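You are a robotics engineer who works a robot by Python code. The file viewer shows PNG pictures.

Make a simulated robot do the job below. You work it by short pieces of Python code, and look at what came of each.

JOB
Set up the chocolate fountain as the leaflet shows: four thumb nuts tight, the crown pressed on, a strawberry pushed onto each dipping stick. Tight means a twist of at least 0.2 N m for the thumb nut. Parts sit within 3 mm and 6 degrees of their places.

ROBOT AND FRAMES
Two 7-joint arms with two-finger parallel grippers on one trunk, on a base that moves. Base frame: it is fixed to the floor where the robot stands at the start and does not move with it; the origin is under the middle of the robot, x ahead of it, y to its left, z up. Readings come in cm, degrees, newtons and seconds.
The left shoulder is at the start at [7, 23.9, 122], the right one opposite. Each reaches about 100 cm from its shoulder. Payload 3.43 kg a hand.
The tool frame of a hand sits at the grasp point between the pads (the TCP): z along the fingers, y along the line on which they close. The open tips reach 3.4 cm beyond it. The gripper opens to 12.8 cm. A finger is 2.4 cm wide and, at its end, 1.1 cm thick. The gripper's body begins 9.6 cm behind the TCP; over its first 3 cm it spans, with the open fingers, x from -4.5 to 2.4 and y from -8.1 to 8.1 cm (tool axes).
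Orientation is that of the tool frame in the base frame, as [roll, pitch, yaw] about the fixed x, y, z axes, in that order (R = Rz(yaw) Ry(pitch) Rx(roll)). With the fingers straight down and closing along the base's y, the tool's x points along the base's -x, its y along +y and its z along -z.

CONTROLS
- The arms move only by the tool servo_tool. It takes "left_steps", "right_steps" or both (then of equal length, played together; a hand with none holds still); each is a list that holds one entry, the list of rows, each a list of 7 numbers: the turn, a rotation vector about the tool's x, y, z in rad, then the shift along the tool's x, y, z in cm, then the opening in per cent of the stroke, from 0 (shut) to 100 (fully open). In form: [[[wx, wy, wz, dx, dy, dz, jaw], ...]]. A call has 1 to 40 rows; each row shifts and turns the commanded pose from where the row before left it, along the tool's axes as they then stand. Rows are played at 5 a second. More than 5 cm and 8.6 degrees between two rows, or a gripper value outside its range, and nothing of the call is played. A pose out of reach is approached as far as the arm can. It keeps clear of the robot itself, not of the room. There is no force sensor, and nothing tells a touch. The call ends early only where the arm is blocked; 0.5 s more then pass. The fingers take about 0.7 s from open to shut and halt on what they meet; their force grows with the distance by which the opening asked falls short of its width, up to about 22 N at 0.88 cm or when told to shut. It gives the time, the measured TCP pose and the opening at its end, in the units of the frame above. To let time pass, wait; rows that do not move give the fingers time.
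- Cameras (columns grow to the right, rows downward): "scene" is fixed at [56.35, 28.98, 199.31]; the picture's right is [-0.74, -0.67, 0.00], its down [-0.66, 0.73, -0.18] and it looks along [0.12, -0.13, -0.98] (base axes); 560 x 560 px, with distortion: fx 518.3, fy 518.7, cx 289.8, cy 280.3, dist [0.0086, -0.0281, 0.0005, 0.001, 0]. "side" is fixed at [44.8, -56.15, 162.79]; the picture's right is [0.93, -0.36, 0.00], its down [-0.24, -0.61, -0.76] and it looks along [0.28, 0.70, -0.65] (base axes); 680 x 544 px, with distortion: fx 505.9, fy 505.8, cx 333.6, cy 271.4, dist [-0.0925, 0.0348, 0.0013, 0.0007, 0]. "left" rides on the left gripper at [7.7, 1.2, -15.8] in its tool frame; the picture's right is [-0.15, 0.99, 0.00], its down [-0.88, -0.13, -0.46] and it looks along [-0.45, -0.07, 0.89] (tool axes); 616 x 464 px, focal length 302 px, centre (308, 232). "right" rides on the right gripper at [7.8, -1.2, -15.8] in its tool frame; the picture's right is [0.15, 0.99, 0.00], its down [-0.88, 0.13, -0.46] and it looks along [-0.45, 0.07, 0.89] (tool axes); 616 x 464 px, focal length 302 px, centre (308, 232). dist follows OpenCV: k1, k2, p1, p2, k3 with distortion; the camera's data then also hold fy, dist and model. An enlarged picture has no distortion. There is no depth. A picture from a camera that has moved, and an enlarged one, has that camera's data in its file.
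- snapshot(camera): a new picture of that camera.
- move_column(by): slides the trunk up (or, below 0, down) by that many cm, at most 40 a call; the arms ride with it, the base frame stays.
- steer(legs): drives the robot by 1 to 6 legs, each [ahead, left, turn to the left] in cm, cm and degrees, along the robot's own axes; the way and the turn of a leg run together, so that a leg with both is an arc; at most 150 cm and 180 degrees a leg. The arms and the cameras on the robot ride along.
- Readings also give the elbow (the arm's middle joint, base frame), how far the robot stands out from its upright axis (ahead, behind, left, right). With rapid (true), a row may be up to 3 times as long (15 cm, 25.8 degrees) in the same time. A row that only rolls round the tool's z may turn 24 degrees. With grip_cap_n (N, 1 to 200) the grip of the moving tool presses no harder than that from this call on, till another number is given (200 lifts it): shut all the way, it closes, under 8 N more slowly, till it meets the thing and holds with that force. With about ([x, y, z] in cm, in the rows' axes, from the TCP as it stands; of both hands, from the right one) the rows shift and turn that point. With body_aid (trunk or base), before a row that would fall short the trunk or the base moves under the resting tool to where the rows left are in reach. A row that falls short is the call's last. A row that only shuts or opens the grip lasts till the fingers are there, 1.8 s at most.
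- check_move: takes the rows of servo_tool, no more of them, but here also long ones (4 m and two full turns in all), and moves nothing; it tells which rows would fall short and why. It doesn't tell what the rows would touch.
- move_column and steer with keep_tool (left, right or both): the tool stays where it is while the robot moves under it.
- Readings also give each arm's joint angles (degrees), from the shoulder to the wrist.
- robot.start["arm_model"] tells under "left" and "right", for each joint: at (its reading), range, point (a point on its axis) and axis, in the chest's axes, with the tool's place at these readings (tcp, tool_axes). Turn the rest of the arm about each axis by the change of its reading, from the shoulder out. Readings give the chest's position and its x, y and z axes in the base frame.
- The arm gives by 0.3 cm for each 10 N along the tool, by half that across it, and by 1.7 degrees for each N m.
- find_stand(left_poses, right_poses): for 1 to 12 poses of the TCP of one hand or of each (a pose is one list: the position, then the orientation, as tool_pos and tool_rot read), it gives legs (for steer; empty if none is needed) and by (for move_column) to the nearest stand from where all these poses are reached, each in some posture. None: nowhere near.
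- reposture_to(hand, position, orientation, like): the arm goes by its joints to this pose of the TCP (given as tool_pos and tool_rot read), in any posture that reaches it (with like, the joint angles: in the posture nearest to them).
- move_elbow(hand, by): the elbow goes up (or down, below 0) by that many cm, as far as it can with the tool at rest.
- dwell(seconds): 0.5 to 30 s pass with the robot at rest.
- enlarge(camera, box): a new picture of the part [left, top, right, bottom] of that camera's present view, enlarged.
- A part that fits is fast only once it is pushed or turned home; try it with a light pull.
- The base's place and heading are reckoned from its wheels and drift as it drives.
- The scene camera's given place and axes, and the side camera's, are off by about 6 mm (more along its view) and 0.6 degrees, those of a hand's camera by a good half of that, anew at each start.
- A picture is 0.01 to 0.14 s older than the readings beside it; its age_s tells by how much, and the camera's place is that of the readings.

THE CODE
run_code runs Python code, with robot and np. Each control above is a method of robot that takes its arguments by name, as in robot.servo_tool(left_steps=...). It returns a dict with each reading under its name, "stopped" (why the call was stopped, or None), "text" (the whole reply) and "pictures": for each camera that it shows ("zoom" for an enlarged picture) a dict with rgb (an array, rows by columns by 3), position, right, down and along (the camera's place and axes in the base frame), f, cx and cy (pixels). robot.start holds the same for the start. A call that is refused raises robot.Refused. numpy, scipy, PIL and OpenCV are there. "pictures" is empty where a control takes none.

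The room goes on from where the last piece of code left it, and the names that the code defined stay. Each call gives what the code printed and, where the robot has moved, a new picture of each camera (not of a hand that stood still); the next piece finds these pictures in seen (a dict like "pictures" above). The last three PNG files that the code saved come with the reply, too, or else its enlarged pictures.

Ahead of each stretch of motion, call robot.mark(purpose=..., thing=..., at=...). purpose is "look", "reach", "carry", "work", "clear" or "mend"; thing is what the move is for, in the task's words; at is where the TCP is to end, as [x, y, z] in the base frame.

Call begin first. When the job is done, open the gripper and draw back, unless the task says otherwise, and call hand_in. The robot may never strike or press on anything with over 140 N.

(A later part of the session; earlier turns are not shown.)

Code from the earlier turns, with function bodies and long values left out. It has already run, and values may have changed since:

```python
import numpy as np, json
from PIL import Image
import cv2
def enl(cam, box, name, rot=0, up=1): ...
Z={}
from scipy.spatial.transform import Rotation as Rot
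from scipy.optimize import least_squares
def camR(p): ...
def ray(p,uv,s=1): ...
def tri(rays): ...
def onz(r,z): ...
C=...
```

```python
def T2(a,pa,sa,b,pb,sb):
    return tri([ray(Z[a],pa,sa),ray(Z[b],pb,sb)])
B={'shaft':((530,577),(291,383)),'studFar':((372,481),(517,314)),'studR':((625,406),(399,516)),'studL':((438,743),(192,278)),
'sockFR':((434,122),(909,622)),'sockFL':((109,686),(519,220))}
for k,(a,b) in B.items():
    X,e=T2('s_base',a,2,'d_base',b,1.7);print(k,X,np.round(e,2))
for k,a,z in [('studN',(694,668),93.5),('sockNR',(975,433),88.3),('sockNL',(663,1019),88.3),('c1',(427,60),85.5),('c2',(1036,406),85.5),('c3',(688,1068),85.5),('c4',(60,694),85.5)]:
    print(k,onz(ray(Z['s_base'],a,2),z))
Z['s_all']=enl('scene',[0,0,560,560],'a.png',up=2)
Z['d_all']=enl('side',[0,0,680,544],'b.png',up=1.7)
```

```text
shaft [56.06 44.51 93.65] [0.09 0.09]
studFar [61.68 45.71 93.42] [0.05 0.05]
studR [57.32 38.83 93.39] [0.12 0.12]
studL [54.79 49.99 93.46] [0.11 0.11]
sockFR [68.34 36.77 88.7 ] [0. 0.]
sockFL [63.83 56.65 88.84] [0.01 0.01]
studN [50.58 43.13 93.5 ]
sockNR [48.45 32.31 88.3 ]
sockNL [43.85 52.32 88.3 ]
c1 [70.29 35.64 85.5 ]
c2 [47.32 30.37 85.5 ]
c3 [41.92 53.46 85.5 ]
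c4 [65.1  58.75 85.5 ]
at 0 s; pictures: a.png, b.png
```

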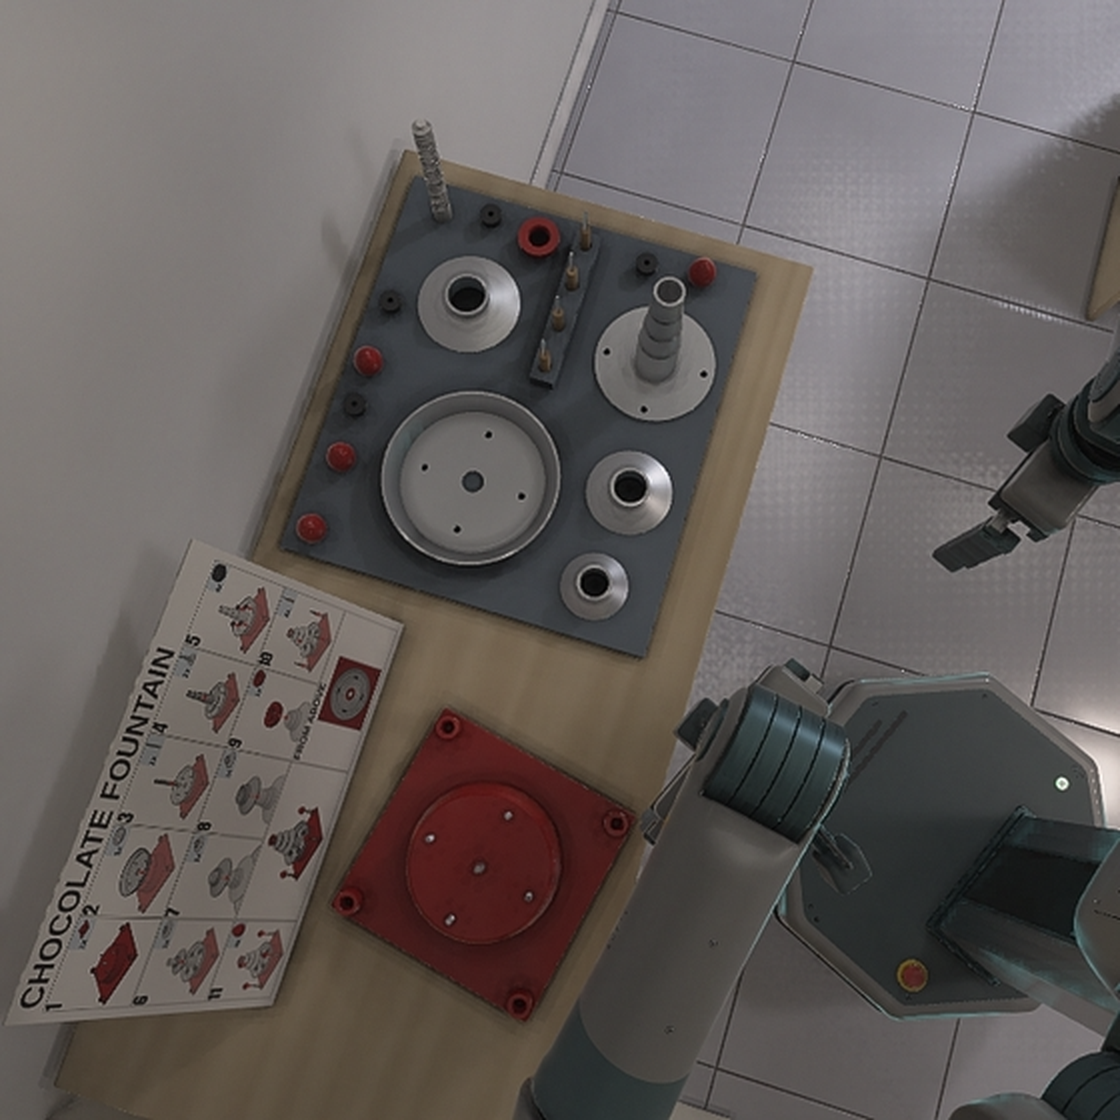

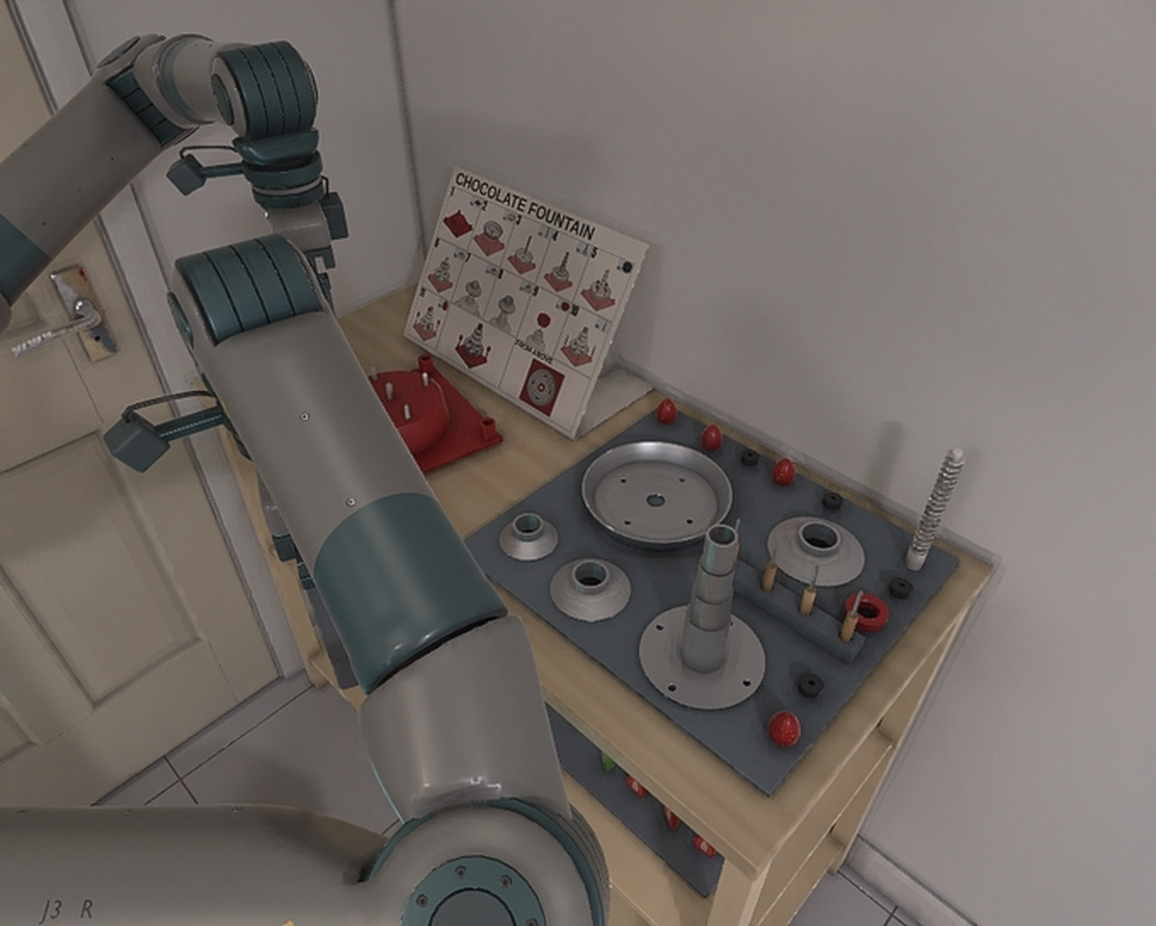

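```python
L={'leafTR':((191,540),(649,244)),'leafTL':((6,1023),(455,168)),'leafBR':((404,623),(575,439)),'leafBL':((274,1006),(404,333)),'tabBR':((405,151),(992,566)),'tabFR':((813,268),(752,873)),'tabBL':((55,1085),(418,283))}
th=np.radians(25)
def uv(X): return np.array([X[0]*np.cos(th)+X[1]*np.sin(th),-X[0]*np.sin(th)+X[1]*np.cos(th),X[2]])
for k,(a,b) in L.items():
    X,e=T2('s_all',a,2,'d_all',b,1.7);print(k,X,np.round(e,2),uv(X))
print('tabfront',uv(onz(ray(Z['s_all'],(690,700),2),84.5)))
print('door bottom',uv(onz(ray(Z['d_all'],(280,676),1.7),0)),uv(onz(ray(Z['d_all'],(100,800),1.7),0)))
print('furn',onz(ray(Z['s_all'],(1090,318),2),40),onz(ray(Z['s_all'],(1090,318),2),0))
for k,a in [('b1',(848,680)),('b2',(990,675)),('b3',(780,915)),('b4',(890,1018))]:
    print(k,onz(ray(Z['s_all'],a,2),25))
z=enl('side',[80,10,240,190],'a.png',up=1.7)
z=enl('scene',[450,160,560,300],'b.png',up=1.7)
z=enl('right',[0,0,616,464],'c.png',up=1.7)
```

```text
leafTR [ 93.58  38.28 111.84] [0.25 0.25] [100.99  -4.85 111.84]
leafTL [ 76.14  75.7  111.72] [0.07 0.07] [101.    36.43 111.72]
leafBR [80.21 31.88 85.74] [0.14 0.14] [86.17 -5.   85.74]
leafBL [62.66 69.53 86.52] [0.23 0.23] [86.17 36.54 86.52]
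tabBR [120.75 -10.24  84.47] [0.43 0.43] [105.11 -60.31  84.47]
tabFR [ 73.31 -31.93  83.43] [0.36 0.36] [ 52.94 -59.92  83.43]
tabBL [72.17 91.4  83.89] [1.86 1.86] [104.04  52.33  83.89]
tabfront [53.34 -6.11 84.5 ]
door bottom [51.29 56.58  0.  ] [ 9.31 56.86  0.  ]
furn [ 40.72 -78.55  40.  ] [  36.8  -105.55    0.  ]
b1 [30.53 -9.51 25.  ]
b2 [ 13.27 -26.15  25.  ]
b3 [14.71 27.15 25.  ]
b4 [-8.37 27.47 25.  ]
at 0 s; pictures: a.png, b.png, c.png
```

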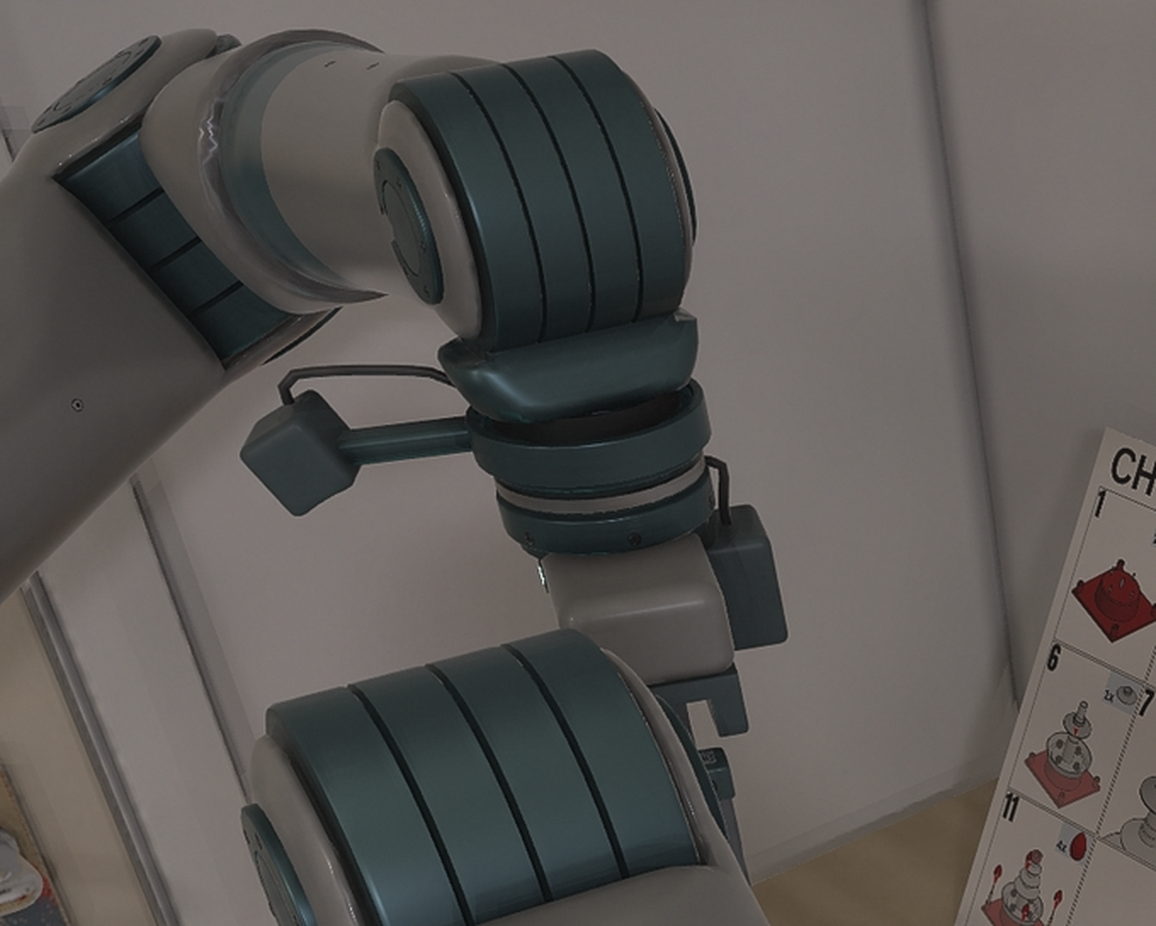

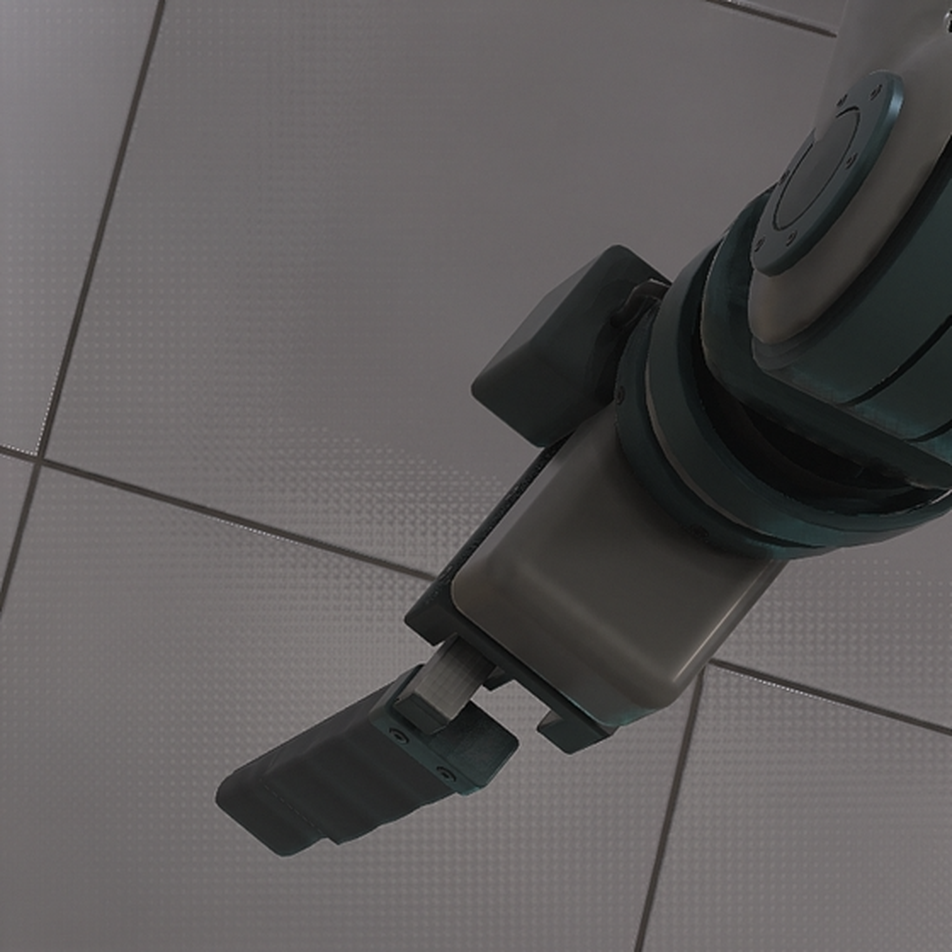

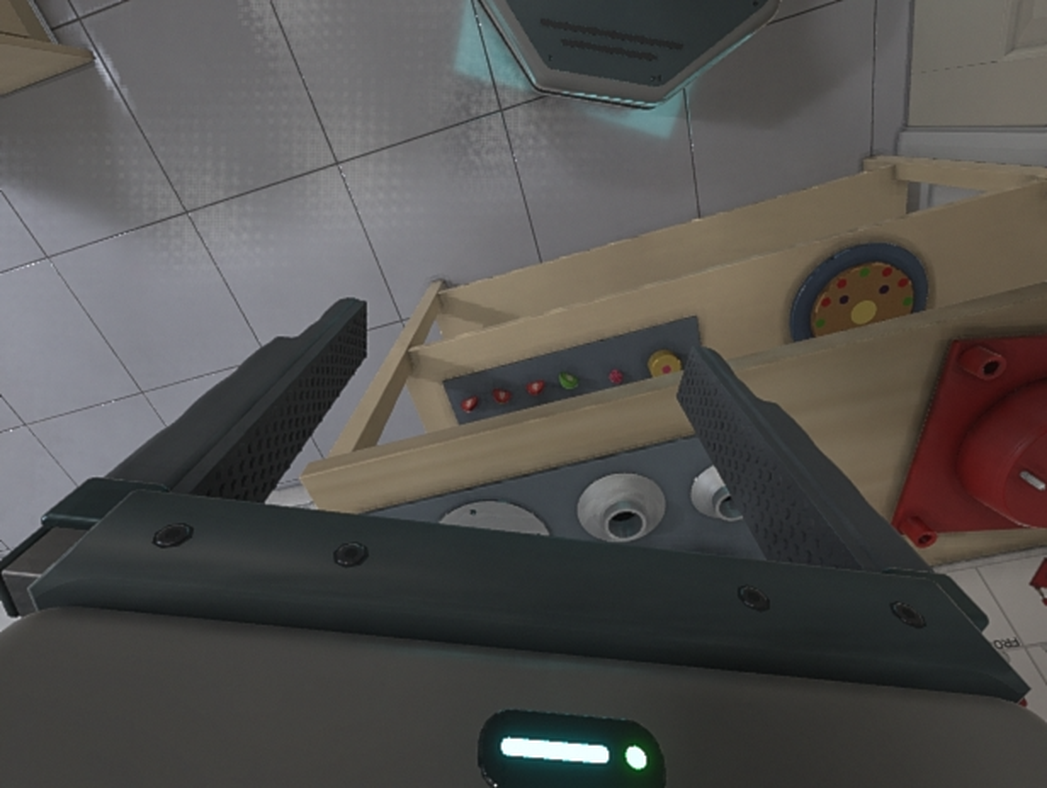

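```python
import time
AM=robot.start['arm_model']
def rodr(a,ang):
    a=np.asarray(a,float);a=a/np.linalg.norm(a)
    K=np.array([[0,-a[2],a[1]],[a[2],0,-a[0]],[-a[1],a[0],0]])
    return np.eye(3)+np.sin(ang)*K+(1-np.cos(ang))*K@K
def fk(hand,q,full=False):
    m=AM[hand];R=np.eye(3);t=np.zeros(3);pts=[];axs=[]
    for i in range(7):
        p=np.array(m['point'][i]);a=np.array(m['axis'][i])
        pts.append(R@p+t);axs.append(R@a/np.linalg.norm(a))
        Ri=rodr(a,np.radians(q[i]-m['at'][i]))
        t=R@(p-Ri@p)+t;R=R@Ri
    P=R@np.array(m['tcp'])+t;Rt=R@np.array(m['tool_axes']).T
    return (P,Rt,np.array(pts),np.array(axs)) if full else (P,Rt)
for h in ['left','right']:
    P,Rt,pts,axs=fk(h,[0,0,0,0,0,0,0],True);print(h,P);print(pts);print(axs);print(Rt)
# furniture at right
zr=enl('right',[0,0,616,464],None)
X,e=tri([ray(Z['s_all'],(1090,318),2),ray(zr,(92,57),1.7)]);print('furn',X,e)
z=enl('scene',[480,20,560,180],'a.png',up=1.5)
z=enl('right',[0,0,120,90],'b.png',up=1.5)
```

```text
left [   6.91   23.92 -100.02]
[[  6.52  16.26   0.07]
 [  6.52  23.88   0.08]
 [  6.57  23.89 -12.78]
 [  9.95  23.9  -42.75]
 [  6.72  23.91 -53.54]
 [  6.81  23.92 -76.42]
 [  6.83  23.92 -81.92]]
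[[ 0. -1. -0.]
 [ 1. -0.  0.]
 [-0. -0.  1.]
 [ 0. -1. -0.]
 [-0. -0.  1.]
 [ 0. -1. -0.]
 [-0. -0.  1.]]
[[-1. -0.  0.]
 [-0.  1.  0.]
 [-0.  0. -1.]]
right [   6.92  -23.96 -100.05]
[[  6.52 -16.39   0.05]
 [  6.52 -24.01   0.05]
 [  6.57 -24.   -12.81]
 [  9.96 -23.99 -42.79]
 [  6.74 -23.99 -53.57]
 [  6.83 -23.98 -76.45]
 [  6.84 -23.97 -81.95]]
[[ 0. -1. -0.]
 [-1.  0. -0.]
 [ 0.  0. -1.]
 [-0. -1. -0.]
 [ 0.  0. -1.]
 [-0. -1. -0.]
 [ 0.  0. -1.]]
[[-1.  0.  0.]
 [ 0.  1.  0.]
 [-0.  0. -1.]]
furn [  34.34 -121.35  -21.99] [np.float64(0.8287413106672468), np.float64(0.8287413106672382)]
at 0 s; pictures: a.png, b.png
```

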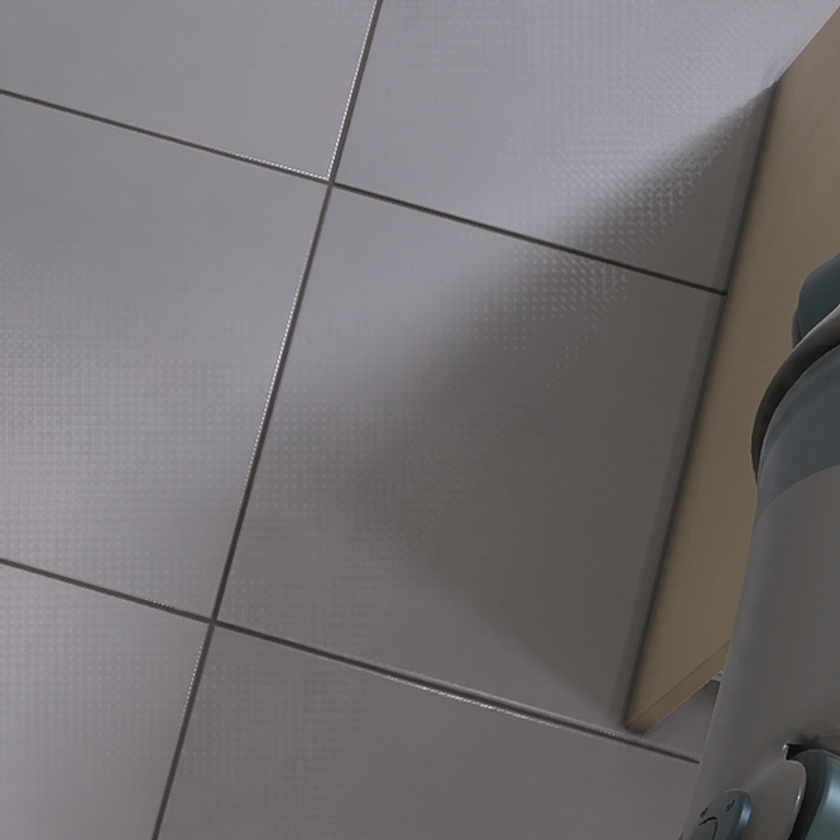

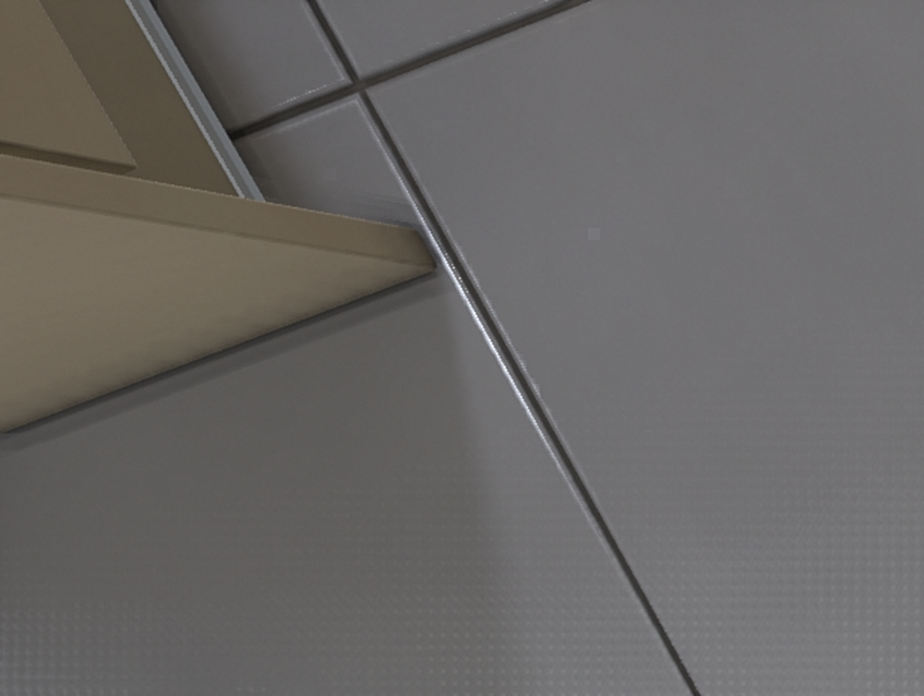

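```python
def Rz(a):
    a=np.radians(a);return np.array([[np.cos(a),-np.sin(a),0],[np.sin(a),np.cos(a),0],[0,0,1]])
def leanR(lam,t):
    l=np.radians(lam);t=np.radians(t)
    z=-np.array([np.sin(t)*np.cos(l),np.sin(t)*np.sin(l),np.cos(t)])
    x=np.array([-np.cos(t)*np.cos(l),-np.cos(t)*np.sin(l),np.sin(t)])
    return np.array([x,np.cross(z,x),z]).T
def rv(R): return Rot.from_matrix(R).as_rotvec()
def jac(hand,q):
    P,R,pts,axs=fk(hand,q,True)
    J=np.vstack([np.cross(axs,P-pts).T,axs.T*30]);return P,R,pts,J
def ik(hand,P,R,q0,it=60,center=0.0):
    q=np.array(q0,float);rg=np.array(AM[hand]['range'])
    for k in range(it):
        p,r,pts,J=jac(hand,q)
        e=np.r_[P-p,30*rv(R@r.T)]
        n=np.linalg.norm(e)
        if n<0.02 and k>0: break
        if n>10:e*=10/n
        W=np.ones(7)
        for _ in range(2):
            Jw=J*W
            dq=np.degrees(W*(Jw.T@np.linalg.solve(Jw@Jw.T+0.5*np.eye(6),e)))
            bad=((q+dq)<rg[:,0])|((q+dq)>rg[:,1])
            if not bad.any():break
            W[bad]=0.02
        q=np.clip(q+dq,rg[:,0],rg[:,1])
    return q,n,pts
def margin(hand,q):
    rg=np.array(AM[hand]['range']);return np.minimum(q-rg[:,0],rg[:,1]-q)
def xy(u,v,z=0): return Rz(25)@np.array([u,v,z])
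def toChest(P,R,st):
    Rc=Rz(st[3]);return Rc.T@(P-np.array(st[:3])),Rc.T@R
rng=np.random.default_rng(0)
def sols(hand,P,R,st,n=25):
    p,r=toChest(P,R,st);out=[]
    rg=np.array(AM[hand]['range'])
    for i in range(n):
        q0=rng.uniform(rg[:,0]*0.8,rg[:,1]*0.8);q0[0]=rng.uniform(30,130);q0[1]=rng.uniform(0,60);q0[2]=rng.uniform(-140,-20);q0[3]=70
        q,e,pts=ik(hand,p,r,q0)
        if e<0.05: out.append((margin(hand,q).min(),q,Rz(st[3])@pts[3]+np.array(st[:3])))
    return sorted(out,key=lambda a:-a[0])
c=xy(17,-36);st=[c[0],c[1],130,10]
sh=Rz(st[3])@np.array([6.5,23.9,0])+np.array(st[:3]);print(st,sh,uv(sh))
for k,P in dict(aug=[110.7,-6.8,104],nut2=[107.3,5.7,88.5],nut3=[106,-10.1,88.5],sb1=[94.9,31,89],tierS=[67.2,14.9,90],base=[56,44.5,112],high=[56,44.5,133]).items():
    P=np.array(P);lam=np.degrees(np.arctan2(*(sh-P)[1::-1]))
    S=sols('left',P,leanR(lam,23),st)
    print(k,round(lam),len(S))
    for sg in (1,-1):
        s=[a for a in S if a[1][5]*sg>0]
        if s: print('   ',round(s[0][0]),s[0][1].round(),s[0][2].round())
```

```text
[np.float64(30.621489802288227), np.float64(-25.442569883727508), 130, 10] [ 32.87  -0.78 130.  ] [ 29.46 -14.6  130.  ]
aug 176 24
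    35 [  79.   12.  -74.   63. -119.   77.   34.] [ 73.  12. 123.]
    32 [  93.   12. -106.   63.   85.  -60. -140.] [ 74.  12. 132.]
nut2 -175 25
    46 [  74.   23.  -92.   64. -116.   58.   44.] [ 69.  20. 119.]
    26 [  87.   20. -121.   64.   82.  -43. -130.] [ 71.  18. 126.]
nut3 173 22
    36 [  72.   13.  -89.   67. -121.   63.   44.] [ 72.  13. 117.]
    35 [  78.   12. -101.   67.   66.  -56. -132.] [ 73.  12. 120.]
sb1 -153 25
    46 [  72.   50.  -91.   79. -118.   59.   55.] [ 55.  35. 121.]
    45 [  67.   50.  -83.   79.   59.  -62. -127.] [ 55.  34. 119.]
tierS -155 22
    5 [  22.   61.  -47.  139. -147.   92.   77.] [ 37.  37. 110.]
    5 [  83.   64. -122.  139.   33.  -73.  -75.] [ 47.  40. 126.]
base -117 25
    19 [  84.  104.  -79.  125. -108.   87.   74.] [ 18.  40. 131.]
    19 [ 115.  105. -103.  125.   69.  -96. -109.] [ 19.  40. 126.]
high -117 18
    18 [107.   3.  63. 113.  85.  97. -66.] [ 72.  11. 144.]
    25 [  33.  117.  -14.  113.   98.  -90. -115.] [ 19.  36. 148.]
at 0 s; pictures: none, as the robot has not moved
```

```python
def segdist(a,b,c,d):
    ts=np.linspace(0,1,25)[:,None];A=a+(b-a)*ts
    v=d-c;s=np.clip((A-c)@v/(v@v),0,1)[:,None]
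    return np.linalg.norm(A-(c+s*v),axis=1).min()
BC=np.array([56.06,44.5])
def armclear(hand,q,st):
    P,R,pts,axs=fk(hand,q,True);W=(Rz(st[3])@pts.T).T+np.array(st[:3])
    t0=np.r_[BC,92];t1=np.r_[BC,111]
    return min(segdist(W[3],W[5],t0,t1),segdist(W[1],W[3],t0,t1)-1)-6-1.7
for phi in [12.9,102.9,192.9,282.9]:
    S0=BC+5.8*np.array([np.cos(np.radians(phi)),np.sin(np.radians(phi))])
    print('stud',phi)
    for d in [-80,-40,0,40,80]:
        lam=phi+d;R=leanR(lam,24);P=np.r_[S0,93.5]-2.6*R[:,2]
        S=sols('left',P,R,st,40)
        line=''
        for sg in (1,-1):
            s=[a for a in S if a[1][5]*sg>0 and a[1][2]<0 and armclear('left',a[1],st)>2]
            if s: line+='  | %2d %s el%s c%.0f'%(round(s[0][0]),s[0][1].round().astype(int),s[0][2].round().astype(int),armclear('left',s[0][1],st))
            else: line+='  | none'
        print(' ',round(lam),line)
```

```text
stud 12.9
  -67   | 28 [  90   82 -110  108 -115   87  134] el[ 35  42 129] c4  | 25 [  99   81 -122  108   66  -85  -46] el[ 35  42 130] c4
  -27   | 11 [  78   76  -94   92 -102   96  161] el[ 39  42 127] c3  | 22 [ 101   74 -125   92   84  -88  -18] el[ 40  42 131] c5
  13   |  4 [-62 142 -18  78 -18  55 155] el[ 58  31 143] c10  | 25 [  97   72 -122   78  101  -90    6] el[ 42  41 130] c5
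  53   | 25 [  88   76 -109   70  -69   90 -147] el[ 39  42 129] c4  | 26 [  90   76 -112   70  112  -89   33] el[ 39  42 129] c4
  93   | 36 [  83   84 -103   75  -62   79 -114] el[ 33  42 128] c5  | 36 [  88   84 -109   75  119  -79   66] el[ 33  42 129] c5
stud 102.9
  23   | 10 [-56 129 -17  75 -28  59 162] el[ 50  36 142] c6  | 23 [  97   80 -120   75  100  -92    6] el[ 36  42 130] c4
  63   | 24 [  99   83 -123   68  -66   88 -148] el[ 33  42 130] c7  | 26 [  93   84 -116   68  113  -89   33] el[ 33  42 129] c7
  103   | 42 [   6   94  -35   73  -53   73 -117] el[ 28  42 132] c10  | 39 [ 34  92 -60  73 123 -76  64] el[ 27  42 130] c10
  143   | 45 [ 64 102 -92  87 -57  55 -77] el[ 21  40 132] c9  | 40 [  86  102 -107   87  117  -60  106] el[ 19  40 130] c9
  183   | 39 [ 55 108 -89 103 -78  34 -19] el[ 18  39 136] c7  | 31 [ 10 112 -62 103 133 -16 140] el[ 25  39 143] c7
stud 192.9
  113   | 43 [ 65 104 -93  95 -59  64 -99] el[ 19  40 133] c7  | 43 [ 65 104 -93  95 121 -64  81] el[ 19  40 133] c7
  153   | 35 [ 58 112 -93 107 -63  39 -60] el[ 15  38 137] c9  | 35 [ 43 112 -85 107 125 -34 114] el[ 17  38 140] c9
  193   | 23 [  40  115  -85  121 -108   21   24] el[ 17  37 142] c10  | 23 [  15  117  -72  121   55   -9 -134] el[ 23  38 146] c10
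  233   | 14 [ 108  117 -124  130 -129   70   65] el[ 11  35 123] c9  | 14 [ 22 112 -69 130  40 -41 -81] el[ 22  39 143] c9
  273   | 15 [  92  102 -115  129 -128   82  117] el[ 20  40 129] c7  | 16 [ 16 104 -53 128  54 -67 -51] el[ 25  41 138] c7
stud 282.9
  203   | 16 [  53  105  -86  128 -125   43   53] el[ 19  40 135] c7  | 16 [  30  107  -69  128   51  -36 -119] el[ 22  40 139] c7
  243   | 12 [  73   97 -100  132 -132   72   99] el[ 23  41 130] c9  | 12 [ 44  97 -73 132  48 -68 -78] el[ 25  41 132] c9
  283   | 19 [  90   87 -113  125 -121   89  137] el[ 31  42 129] c8  | 19 [ 55  87 -77 125  59 -91 -44] el[ 30  42 128] c8
  323   |  8 [  32   78  -44  113 -111  107  163] el[ 34  41 122] c4  | 21 [  93   80 -114  113   76  -94  -13] el[ 36  42 129] c6
  363   |  5 [  88   80 -108  100  -88   94 -167] el[ 36  42 129] c3  | 21 [  89   80 -109  100   92  -94   13] el[ 36  42 129] c3
at 0 s; pictures: none, as the robot has not moved
```

```python
import pickle
def mosaic(cam,box,zoom=6.0,F=None):
    W,H={'scene':(560,560),'side':(680,544),'left':(616,464),'right':(616,464)}[cam]
    tw,thh=int(W/zoom),int(H/zoom)
    l,t,r,b=box
    nx=max(1,int(np.ceil((r-l-tw)/(tw*0.88)))+1);ny=max(1,int(np.ceil((b-t-thh)/(thh*0.88)))+1)
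    xs=np.linspace(l,max(l,r-tw),nx) if nx>1 else [np.clip((l+r-tw)/2,0,W-tw)]
    ys=np.linspace(t,max(t,b-thh),ny) if ny>1 else [np.clip((t+b-thh)/2,0,H-thh)]
    tiles=[]
    for y in ys:
        for x in xs:
            x=int(np.clip(x,0,W-tw));y=int(np.clip(y,0,H-thh))
            tiles.append(robot.enlarge(camera=cam,box=[x,y,x+tw,y+thh])['pictures']['zoom'])
    if F is None: F=float(np.median([p['f'] for p in tiles]))
    x0=min(-p['cx']/p['f'] for p in tiles);x1=max((p['rgb'].shape[1]-p['cx'])/p['f'] for p in tiles)
    y0=min(-p['cy']/p['f'] for p in tiles);y1=max((p['rgb'].shape[0]-p['cy'])/p['f'] for p in tiles)
    cx,cy=-x0*F,-y0*F;w,h=int((x1-x0)*F),int((y1-y0)*F)
    acc=np.zeros((h,w,3),np.float32);ws=np.zeros((h,w),np.float32)
    for p in tiles:
        s=F/p['f'];M=np.array([[s,0,cx-0.5+s*(0.5-p['cx'])],[0,s,cy-0.5+s*(0.5-p['cy'])]])
        hh,ww=p['rgb'].shape[:2]
        wt=np.minimum.outer(np.minimum(np.arange(hh),np.arange(hh)[::-1]),np.minimum(np.arange(ww),np.arange(ww)[::-1])).astype(np.float32)
        wt=np.clip(wt-1,0,30)
        wi=cv2.warpAffine(wt,M,(w,h));im=cv2.warpAffine(p['rgb'].astype(np.float32),M,(w,h),flags=cv2.INTER_CUBIC,borderMode=cv2.BORDER_REPLICATE)
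        acc+=im*wi[...,None];ws+=wi
    out=dict(tiles[0]);out.update(rgb=np.clip(acc/np.maximum(ws,1e-3)[...,None],0,255).astype(np.uint8),f=F,cx=cx,cy=cy,cam=cam)
    return out
V={}
t0=time.time()
V['S0']=mosaic('scene',[120,50,410,520]);V['D0']=mosaic('side',[195,190,600,480])
print(time.time()-t0,V['S0']['rgb'].shape,V['D0']['rgb'].shape)
V['L0']=mosaic('left',[150,30,570,330],zoom=3)
Image.fromarray(V['L0']['rgb']).save('a.png')
r=robot.snapshot(camera='left');print(r['text']); print(repr(r['pictures']['left']['position'].tolist()),r['pictures']['left']['along'].tolist())
```

```text
48.06790280342102 (2829, 1747, 3) (1777, 2465, 3)
taken
[39.75, 23.25, 134.11] [0.4499, -0.0669, -0.8905]
at 0 s; pictures: a.png
```

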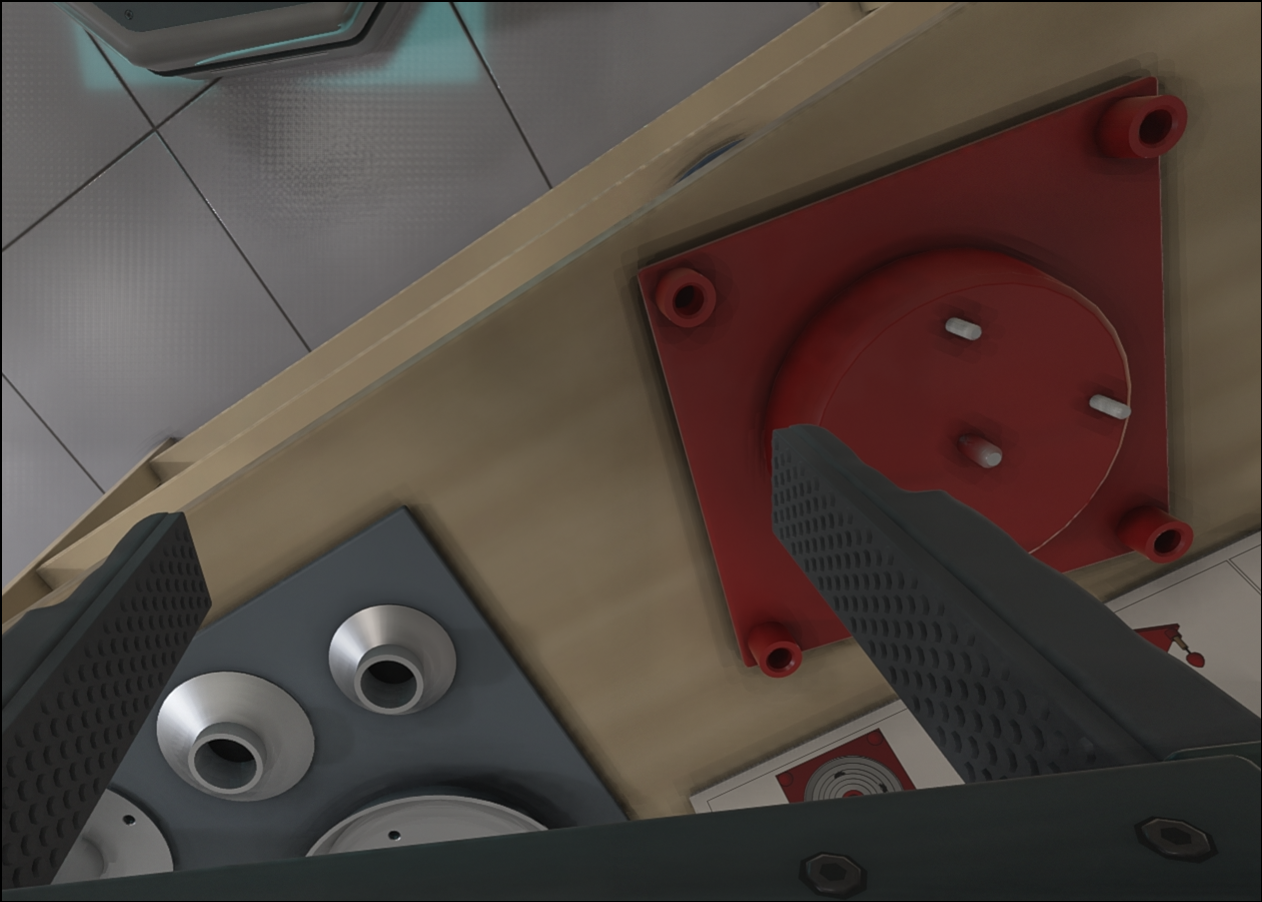

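```python
from scipy.ndimage import map_coordinates, gaussian_filter
from PIL import ImageDraw
CAL={k:np.zeros(6) for k in ['scene','side','left','right']}
def pose(p,cal=None):
    c=CAL[p['cam']] if cal is None else cal
    R=camR(p);pos=np.array(p['position'],float)
    pos=pos+R@c[:3];R=R@Rot.from_rotvec(c[3:]).as_matrix()
    if 'fix' in p: Rf,tf=p['fix'];pos=Rf@pos+tf;R=Rf@R
    return pos,R
def proj(p,X,ps=None):
    o,R=pose(p) if ps is None else ps
    Y=(np.atleast_2d(X)-o)@R
    return np.c_[p['f']*Y[:,0]/Y[:,2]+p['cx'],p['f']*Y[:,1]/Y[:,2]+p['cy']]
def rays(p,U,ps=None):
    o,R=pose(p) if ps is None else ps
    U=np.atleast_2d(np.array(U,float))
    d=np.c_[(U[:,0]-p['cx'])/p['f'],(U[:,1]-p['cy'])/p['f'],np.ones(len(U))]@R.T
    return o,d/np.linalg.norm(d,axis=1)[:,None]
def ray1(p,u): o,d=rays(p,u);return o,d[0]
def backz(p,U,z,ps=None):
    o,d=rays(p,U,ps);return o+d*((z-o[2])/d[:,2])[:,None]
def circ(c,a=None,n=90):
    a=np.linspace(0,360,n,endpoint=False) if a is None else np.asarray(a)
    a=np.radians(a);return np.c_[c[0]+c[3]*np.cos(a),c[1]+c[3]*np.sin(a),np.full(len(a),c[2])]
def crop(p,X,half,name=None,size=900,circles=(),pts=(),marks=(),gain=1.0,grid=True,center=None,ret=False):
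    # half: cm half-size at X ; ticks give mosaic pixel coordinates
    o,R=pose(p)
    if center is None:
        u=proj(p,X)[0];h=half*p['f']/((np.array(X)-o)@R[:,2])
    else: u=np.array(center,float);h=half
    s=size/(2*h);M=np.array([[s,0,size/2-0.5+s*(0.5-u[0])],[0,s,size/2-0.5+s*(0.5-u[1])]])
    im=cv2.warpAffine(p['rgb'],M,(size,size),flags=cv2.INTER_CUBIC)
    if gain!=1: im=(255*(im/255.)**(1/gain)).astype(np.uint8)
    im=Image.fromarray(im);d=ImageDraw.Draw(im);T=lambda U:(np.atleast_2d(U)-u)*s+size/2
    for c in circles:
        for q in T(proj(p,circ(c,n=48))): d.ellipse([q[0]-1,q[1]-1,q[0]+1,q[1]+1],fill=(0,255,0))
    for U in pts:
        for q in T(U): d.ellipse([q[0]-1,q[1]-1,q[0]+1,q[1]+1],fill=(255,255,0))
    for Xm in marks:
        q=T(proj(p,Xm))[0];d.line([q[0]-6,q[1],q[0]+6,q[1]],fill=(0,255,255));d.line([q[0],q[1]-6,q[0],q[1]+6],fill=(0,255,255))
    if grid:
        stp=[k for k in (5,10,20,50,100,200,500) if k*s>=60][0]
        for k in range(int((u[0]-h)//stp),int((u[0]+h)//stp)+2):
            x=T([k*stp,0])[0,0];d.line([x,0,x,8],fill=(255,255,255));d.text((x+2,8),str(k*stp),fill=(255,255,255))
        for k in range(int((u[1]-h)//stp),int((u[1]+h)//stp)+2):
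            y=T([0,k*stp])[0,1];d.line([0,y,8,y],fill=(255,255,255));d.text((10,y-5),str(k*stp),fill=(255,255,255))
    if name: im.save(name)
    return im if (ret or not name) else (u,s)
def sheet(ims,name,cols=3):
    w,h=ims[0].size;rows=(len(ims)+cols-1)//cols
    S=Image.new('RGB',(w*min(cols,len(ims)),h*rows))
    for i,im in enumerate(ims):S.paste(im,(w*(i%cols),h*(i//cols)))
    S.save(name)
def gray(p,ch=None):
    k='_g%s'%ch
    if k not in p:
        im=p['rgb'].astype(np.float32)
        g=im.mean(2) if ch is None else (im[...,0]-im[...,1:].mean(2) if ch=='red' else im[...,ch])
        p[k]=gaussian_filter(g,0.8)
    return p[k]
def samp(g,U): return map_coordinates(g,[U[...,1]-0.5,U[...,0]-0.5],order=1,mode='nearest')
def fitc(p,c,pol=0,srch=0.3,dr=0.15,ang=None,ch=None,w=2.5,n=72,fixr=False,thr=1.0):
    # pol: +1 brighter outside, -1 brighter inside, 0 either
    g=gray(p,ch);c=np.array(c,float);ps=pose(p)
    a=np.linspace(0,360,n,endpoint=False) if ang is None else np.concatenate([np.linspace(x,y,max(4,int(n*(y-x)/360))) for x,y in ang])
    def geo(c):
        U=proj(p,circ(c,a),ps);Tn=proj(p,circ(c,a+0.5),ps)-U;N=np.c_[Tn[:,1],-Tn[:,0]];N/=np.linalg.norm(N,axis=1)[:,None]
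        O=proj(p,circ(c+[0,0,0,0.01],a),ps)-U;N*=np.sign((N*O).sum(1))[:,None];return U,N
    U,N=geo(c);px=np.linalg.norm(c[:3]-ps[0])/p['f']
    D=[(proj(p,circ(c+e*0.01,a),ps)-U)/0.01 for e in np.eye(4)[[0,1,3]]]
    Dn=np.array([(d*N).sum(1) for d in D])
    m=int((srch*1.5+dr)/px*1.3)+6;ts=np.arange(-m,m+0.01,0.5)
    prof=samp(g,U[:,None]+N[:,None]*ts[None,:,None]);G=np.gradient(prof,axis=1)*2
    G=np.abs(G) if pol==0 else G*pol
    Gc=np.sign(G)*np.sqrt(np.abs(G))
    stp=max(px*0.8,srch/15);xs=np.arange(-srch,srch+1e-6,stp);rs=[0] if fixr else np.arange(-dr,dr+1e-6,max(px*0.8,dr/8))
    Hh=np.array(np.meshgrid(xs,xs,rs)).reshape(3,-1).T
    idx=np.clip(np.rint((Hh@Dn+m)*2).astype(int),0,len(ts)-1)
    sc=Gc[np.arange(len(a))[None],idx].mean(1);b=Hh[sc.argmax()];c[[0,1,3]]+=b
    for it in range(3):
        U,N=geo(c);ts=np.arange(-w-0.5,w+0.51,0.25)
        prof=samp(g,U[:,None]+N[:,None]*ts[None,:,None]);G=np.gradient(prof,axis=1)*4
        G=np.abs(G) if pol==0 else G*pol
        G=gaussian_filter(G,(0,1.5));k=G[:,2:-2].argmax(1)+2;i=np.arange(len(a))
        y0,y1,y2=G[i,k-1],G[i,k],G[i,k+1];off=np.clip(0.5*(y0-y2)/np.minimum(y0-2*y1+y2,-1e-6),-1,1)
        ok=(y1>thr)&(y1>=y0)&(y1>=y2);E=(U+N*(ts[k]+off*0.25)[:,None])[ok]
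        if len(E)<6: return None,None,None
        Xw=backz(p,E,c[2],ps)
        f=lambda v:(np.linalg.norm(Xw[:,:2]-v[:2],axis=1)-(c[3] if fixr else v[2]))/px
        s=least_squares(f,c[[0,1,3]],loss='cauchy',f_scale=0.5);c[[0,1]]=s.x[:2]
        if not fixr:c[3]=s.x[2]
        r=f(s.x);keep=np.abs(r)<1.3
    return c,E[keep],(int(keep.sum()),round(float(r[keep].std()),2))
S0,D0=V['S0'],V['D0']
sheet([crop(S0,[85.45,15.03,87],11.5,size=700,gain=1.3),crop(D0,[85.45,15.03,87],11.5,size=700,gain=1.3)],'a.png')
sheet([crop(S0,[79.5,-9.8,93],11.5,size=700,gain=1.3),crop(D0,[79.5,-9.8,93],11.5,size=700,gain=1.3)],'b.png')
```

```text
at 0 s; pictures: a.png, b.png
```

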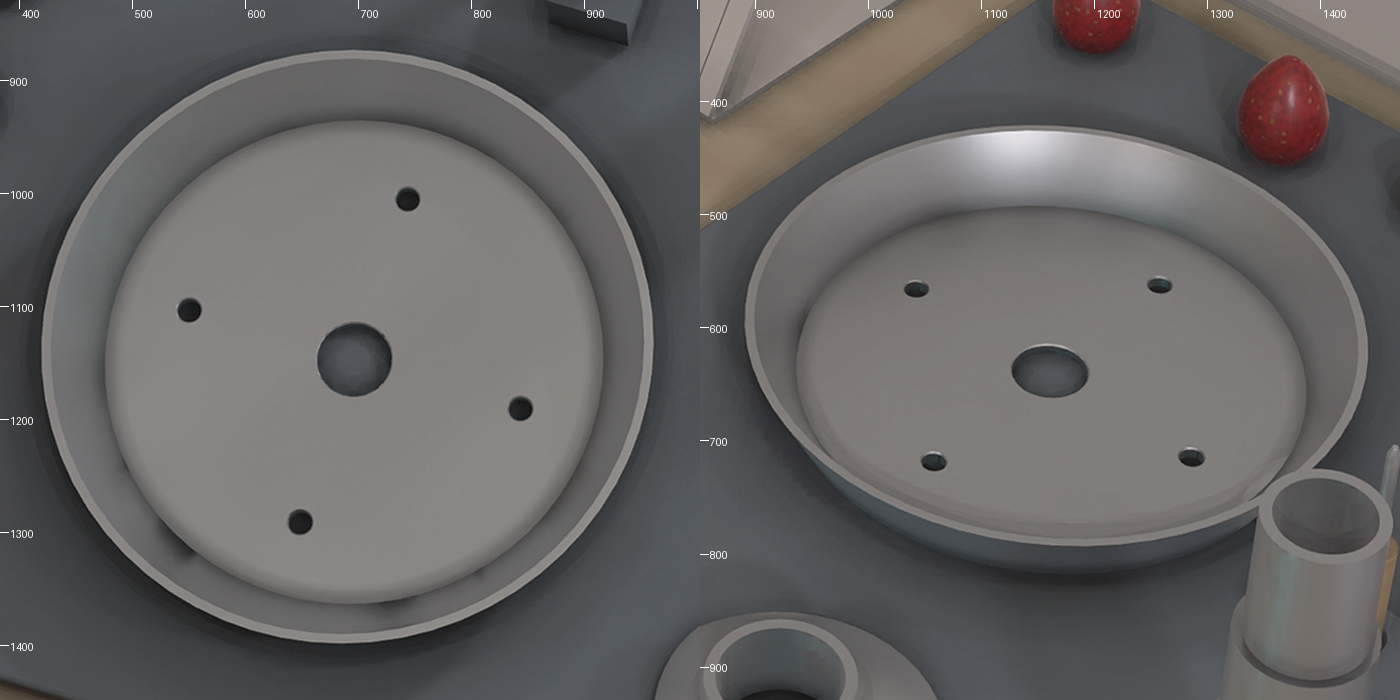

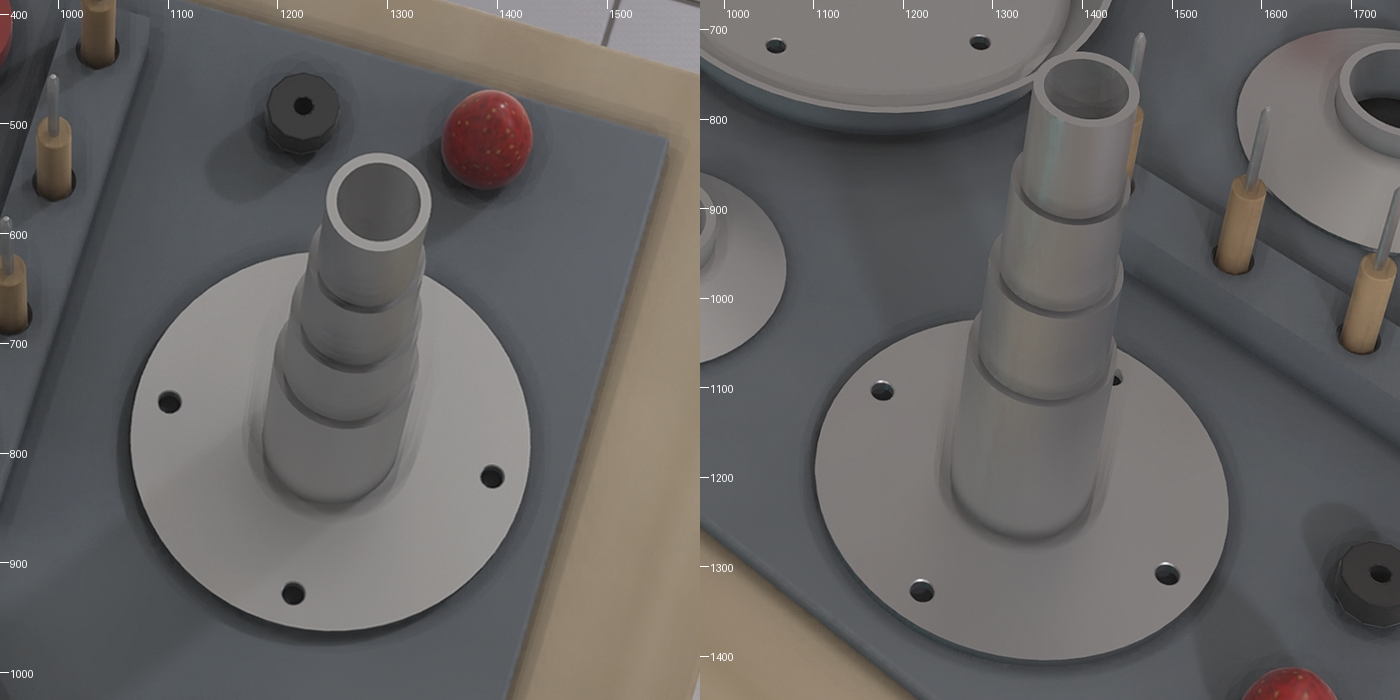

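```python
CI={};OBS={}
def pol2(c,r,a): return [c[0]+r*np.cos(np.radians(a)),c[1]+r*np.sin(np.radians(a))]
# name: (init, pol, channel, dr)
G={'bowl_rimO':([85.45,15.03,89.4,10.1],-1,None,0.4),'bowl_floor':([85.45,15.03,86.05,8.55],-1,None,0.3),'bowl_c':([85.45,15.03,86.05,1.27],1,None,0.1),
'bowl_h1':([90.7,17.45,86.07,0.42],1,None,.05),'bowl_h2':([82.98,20.28,86.07,0.42],1,None,.05),'bowl_h3':([80.15,12.59,86.07,0.42],1,None,.05),'bowl_h4':([87.89,9.77,86.07,0.42],1,None,.05),
'tow_fl':([79.35,-9.45,85.72,7.15],-1,None,0.3),'tow_topO':([79.32,-9.41,105.07,1.55],-1,None,.12),'tow_topI':([79.32,-9.41,105.07,1.25],1,None,.1),
'tow_h1':([76.63,-4.39,85.72,0.42],1,None,.05),'tow_h2':([74.29,-12.25,85.72,0.42],1,None,.05),
'tS_O':([67.16,14.9,88.59,1.95],-1,None,.15),'tS_I':([67.16,14.9,88.59,1.62],1,None,.12),'tS_B':([67.16,14.9,85.5,3.9],-1,None,.3),
'tM_O':([71.37,4.16,88.59,2.25],-1,None,.15),'tM_I':([71.37,4.16,88.59,1.92],1,None,.12),'tM_B':([71.37,4.16,85.4,4.95],-1,None,.3),
'tL_O':([100.59,-0.46,88.39,2.6],-1,None,.15),'tL_I':([100.59,-0.46,88.39,2.25],1,None,.12),'tL_B':([100.59,-0.46,85.3,6.1],-1,None,.3),
'cr_O':([99.79,-11.77,87.13,2.5],-1,'red',.15),
'sockFR':([68.34,36.77,88.7,1.25],0,'red',.15),'sockFL':([63.83,56.65,88.8,1.25],0,'red',.15),
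}
for k,(c,pl,ch,dr) in G.items():
    CI[k]=np.array(c,float);line=k
    for vk in ['S0','D0']:
        big=c[3]>3
        cc,E,info=fitc(V[vk],c,pl,srch=0.6 if big else 0.4,dr=dr,ch=ch,n=120 if big else 60)
        if cc is not None: OBS[(vk,k)]=E
        line+='  %s %s %s'%(vk,cc,info)
    print(line)
def showobs(vk,name,X,half,size=1100):
    return crop(V[vk],X,half,name,size=size,pts=[E for (v,k),E in OBS.items() if v==vk],gain=1.2)
showobs('S0','a.png',[88,2,87],28);showobs('D0','b.png',[85,0,87],28)
```

```text
bowl_rimO  S0 [85.07 15.19 89.4   9.84] (120, 0.15)  D0 [84.89 13.97 89.4   9.96] (92, 0.54)
bowl_floor  S0 [85.38 15.05 86.05  8.24] (120, 0.15)  D0 [85.45 14.93 86.05  8.34] (56, 0.63)
bowl_c  S0 [85.35 15.05 86.05  1.25] (60, 0.26)  D0 [85.5  14.97 86.05  1.26] (60, 0.25)
bowl_h1  S0 [90.58 17.48 86.07  0.41] (60, 0.24)  D0 [90.82 17.42 86.07  0.4 ] (60, 0.33)
bowl_h2  S0 [82.93 20.27 86.07  0.42] (60, 0.34)  D0 [83.04 20.25 86.07  0.4 ] (56, 0.35)
bowl_h3  S0 [80.13 12.61 86.07  0.41] (60, 0.23)  D0 [80.16 12.5  86.07  0.4 ] (60, 0.18)
bowl_h4  S0 [87.79  9.83 86.07  0.41] (60, 0.18)  D0 [87.95  9.66 86.07  0.4 ] (60, 0.41)
tow_fl  S0 [79.42 -9.52 85.72  6.98] (109, 0.18)  D0 [79.41 -9.59 85.72  7.1 ] (105, 0.4)
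tow_topO  S0 [ 79.27  -9.43 105.07   1.54] (60, 0.12)  D0 [ 79.32  -9.52 105.07   1.57] (54, 0.23)
tow_topI  S0 [ 79.27  -9.43 105.07   1.24] (60, 0.09)  D0 [ 79.32  -9.52 105.07   1.26] (60, 0.15)
tow_h1  S0 [76.66 -4.42 85.72  0.41] (60, 0.16)  D0 [76.62 -4.44 85.72  0.4 ] (60, 0.13)
tow_h2  S0 [ 74.31 -12.26  85.72   0.42] (60, 0.23)  D0 [ 74.18 -12.39  85.72   0.4 ] (60, 0.12)
tS_O  S0 [67.15 14.77 88.59  1.97] (48, 0.23)  D0 [66.97 14.65 88.59  1.99] (60, 0.2)
tS_I  S0 [67.15 14.77 88.59  1.61] (60, 0.1)  D0 [66.97 14.65 88.59  1.63] (60, 0.13)
tS_B  S0 [67.21 14.71 85.5   3.79] (120, 0.14)  D0 [67.12 15.07 85.5   3.85] (100, 0.24)
tM_O  S0 [71.38  4.14 88.59  2.21] (46, 0.18)  D0 [71.2   3.86 88.59  2.24] (60, 0.2)
tM_I  S0 [71.38  4.14 88.59  1.86] (60, 0.09)  D0 [71.2   3.86 88.59  1.89] (60, 0.16)
tM_B  S0 [71.47  4.01 85.4   4.88] (120, 0.15)  D0 [71.41  4.3  85.4   4.97] (120, 0.25)
tL_O  S0 [100.43  -0.4   88.39   2.51] (56, 0.2)  D0 [100.83  -0.6   88.39   2.56] (60, 0.2)
tL_I  S0 [100.43  -0.4   88.39   2.16] (60, 0.11)  D0 [100.83  -0.59  88.39   2.2 ] (60, 0.14)
tL_B  S0 [100.63  -0.53  85.3    5.99] (120, 0.16)  D0 [101.17  -0.27  85.3    6.11] (117, 0.38)
cr_O  S0 [ 99.6  -11.69  87.13   2.39] (60, 0.15)  D0 [100.01 -11.85  87.13   2.44] (43, 0.22)
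sockFR  S0 [68.31 36.72 88.7   1.27] (41, 0.71)  D0 [68.33 36.8  88.7   1.2 ] (48, 0.38)
sockFL  S0 [63.85 56.76 88.8   1.19] (50, 0.2)  D0 [63.85 56.81 88.8   1.21] (45, 0.26)
at 0 s; pictures: a.png, b.png
```

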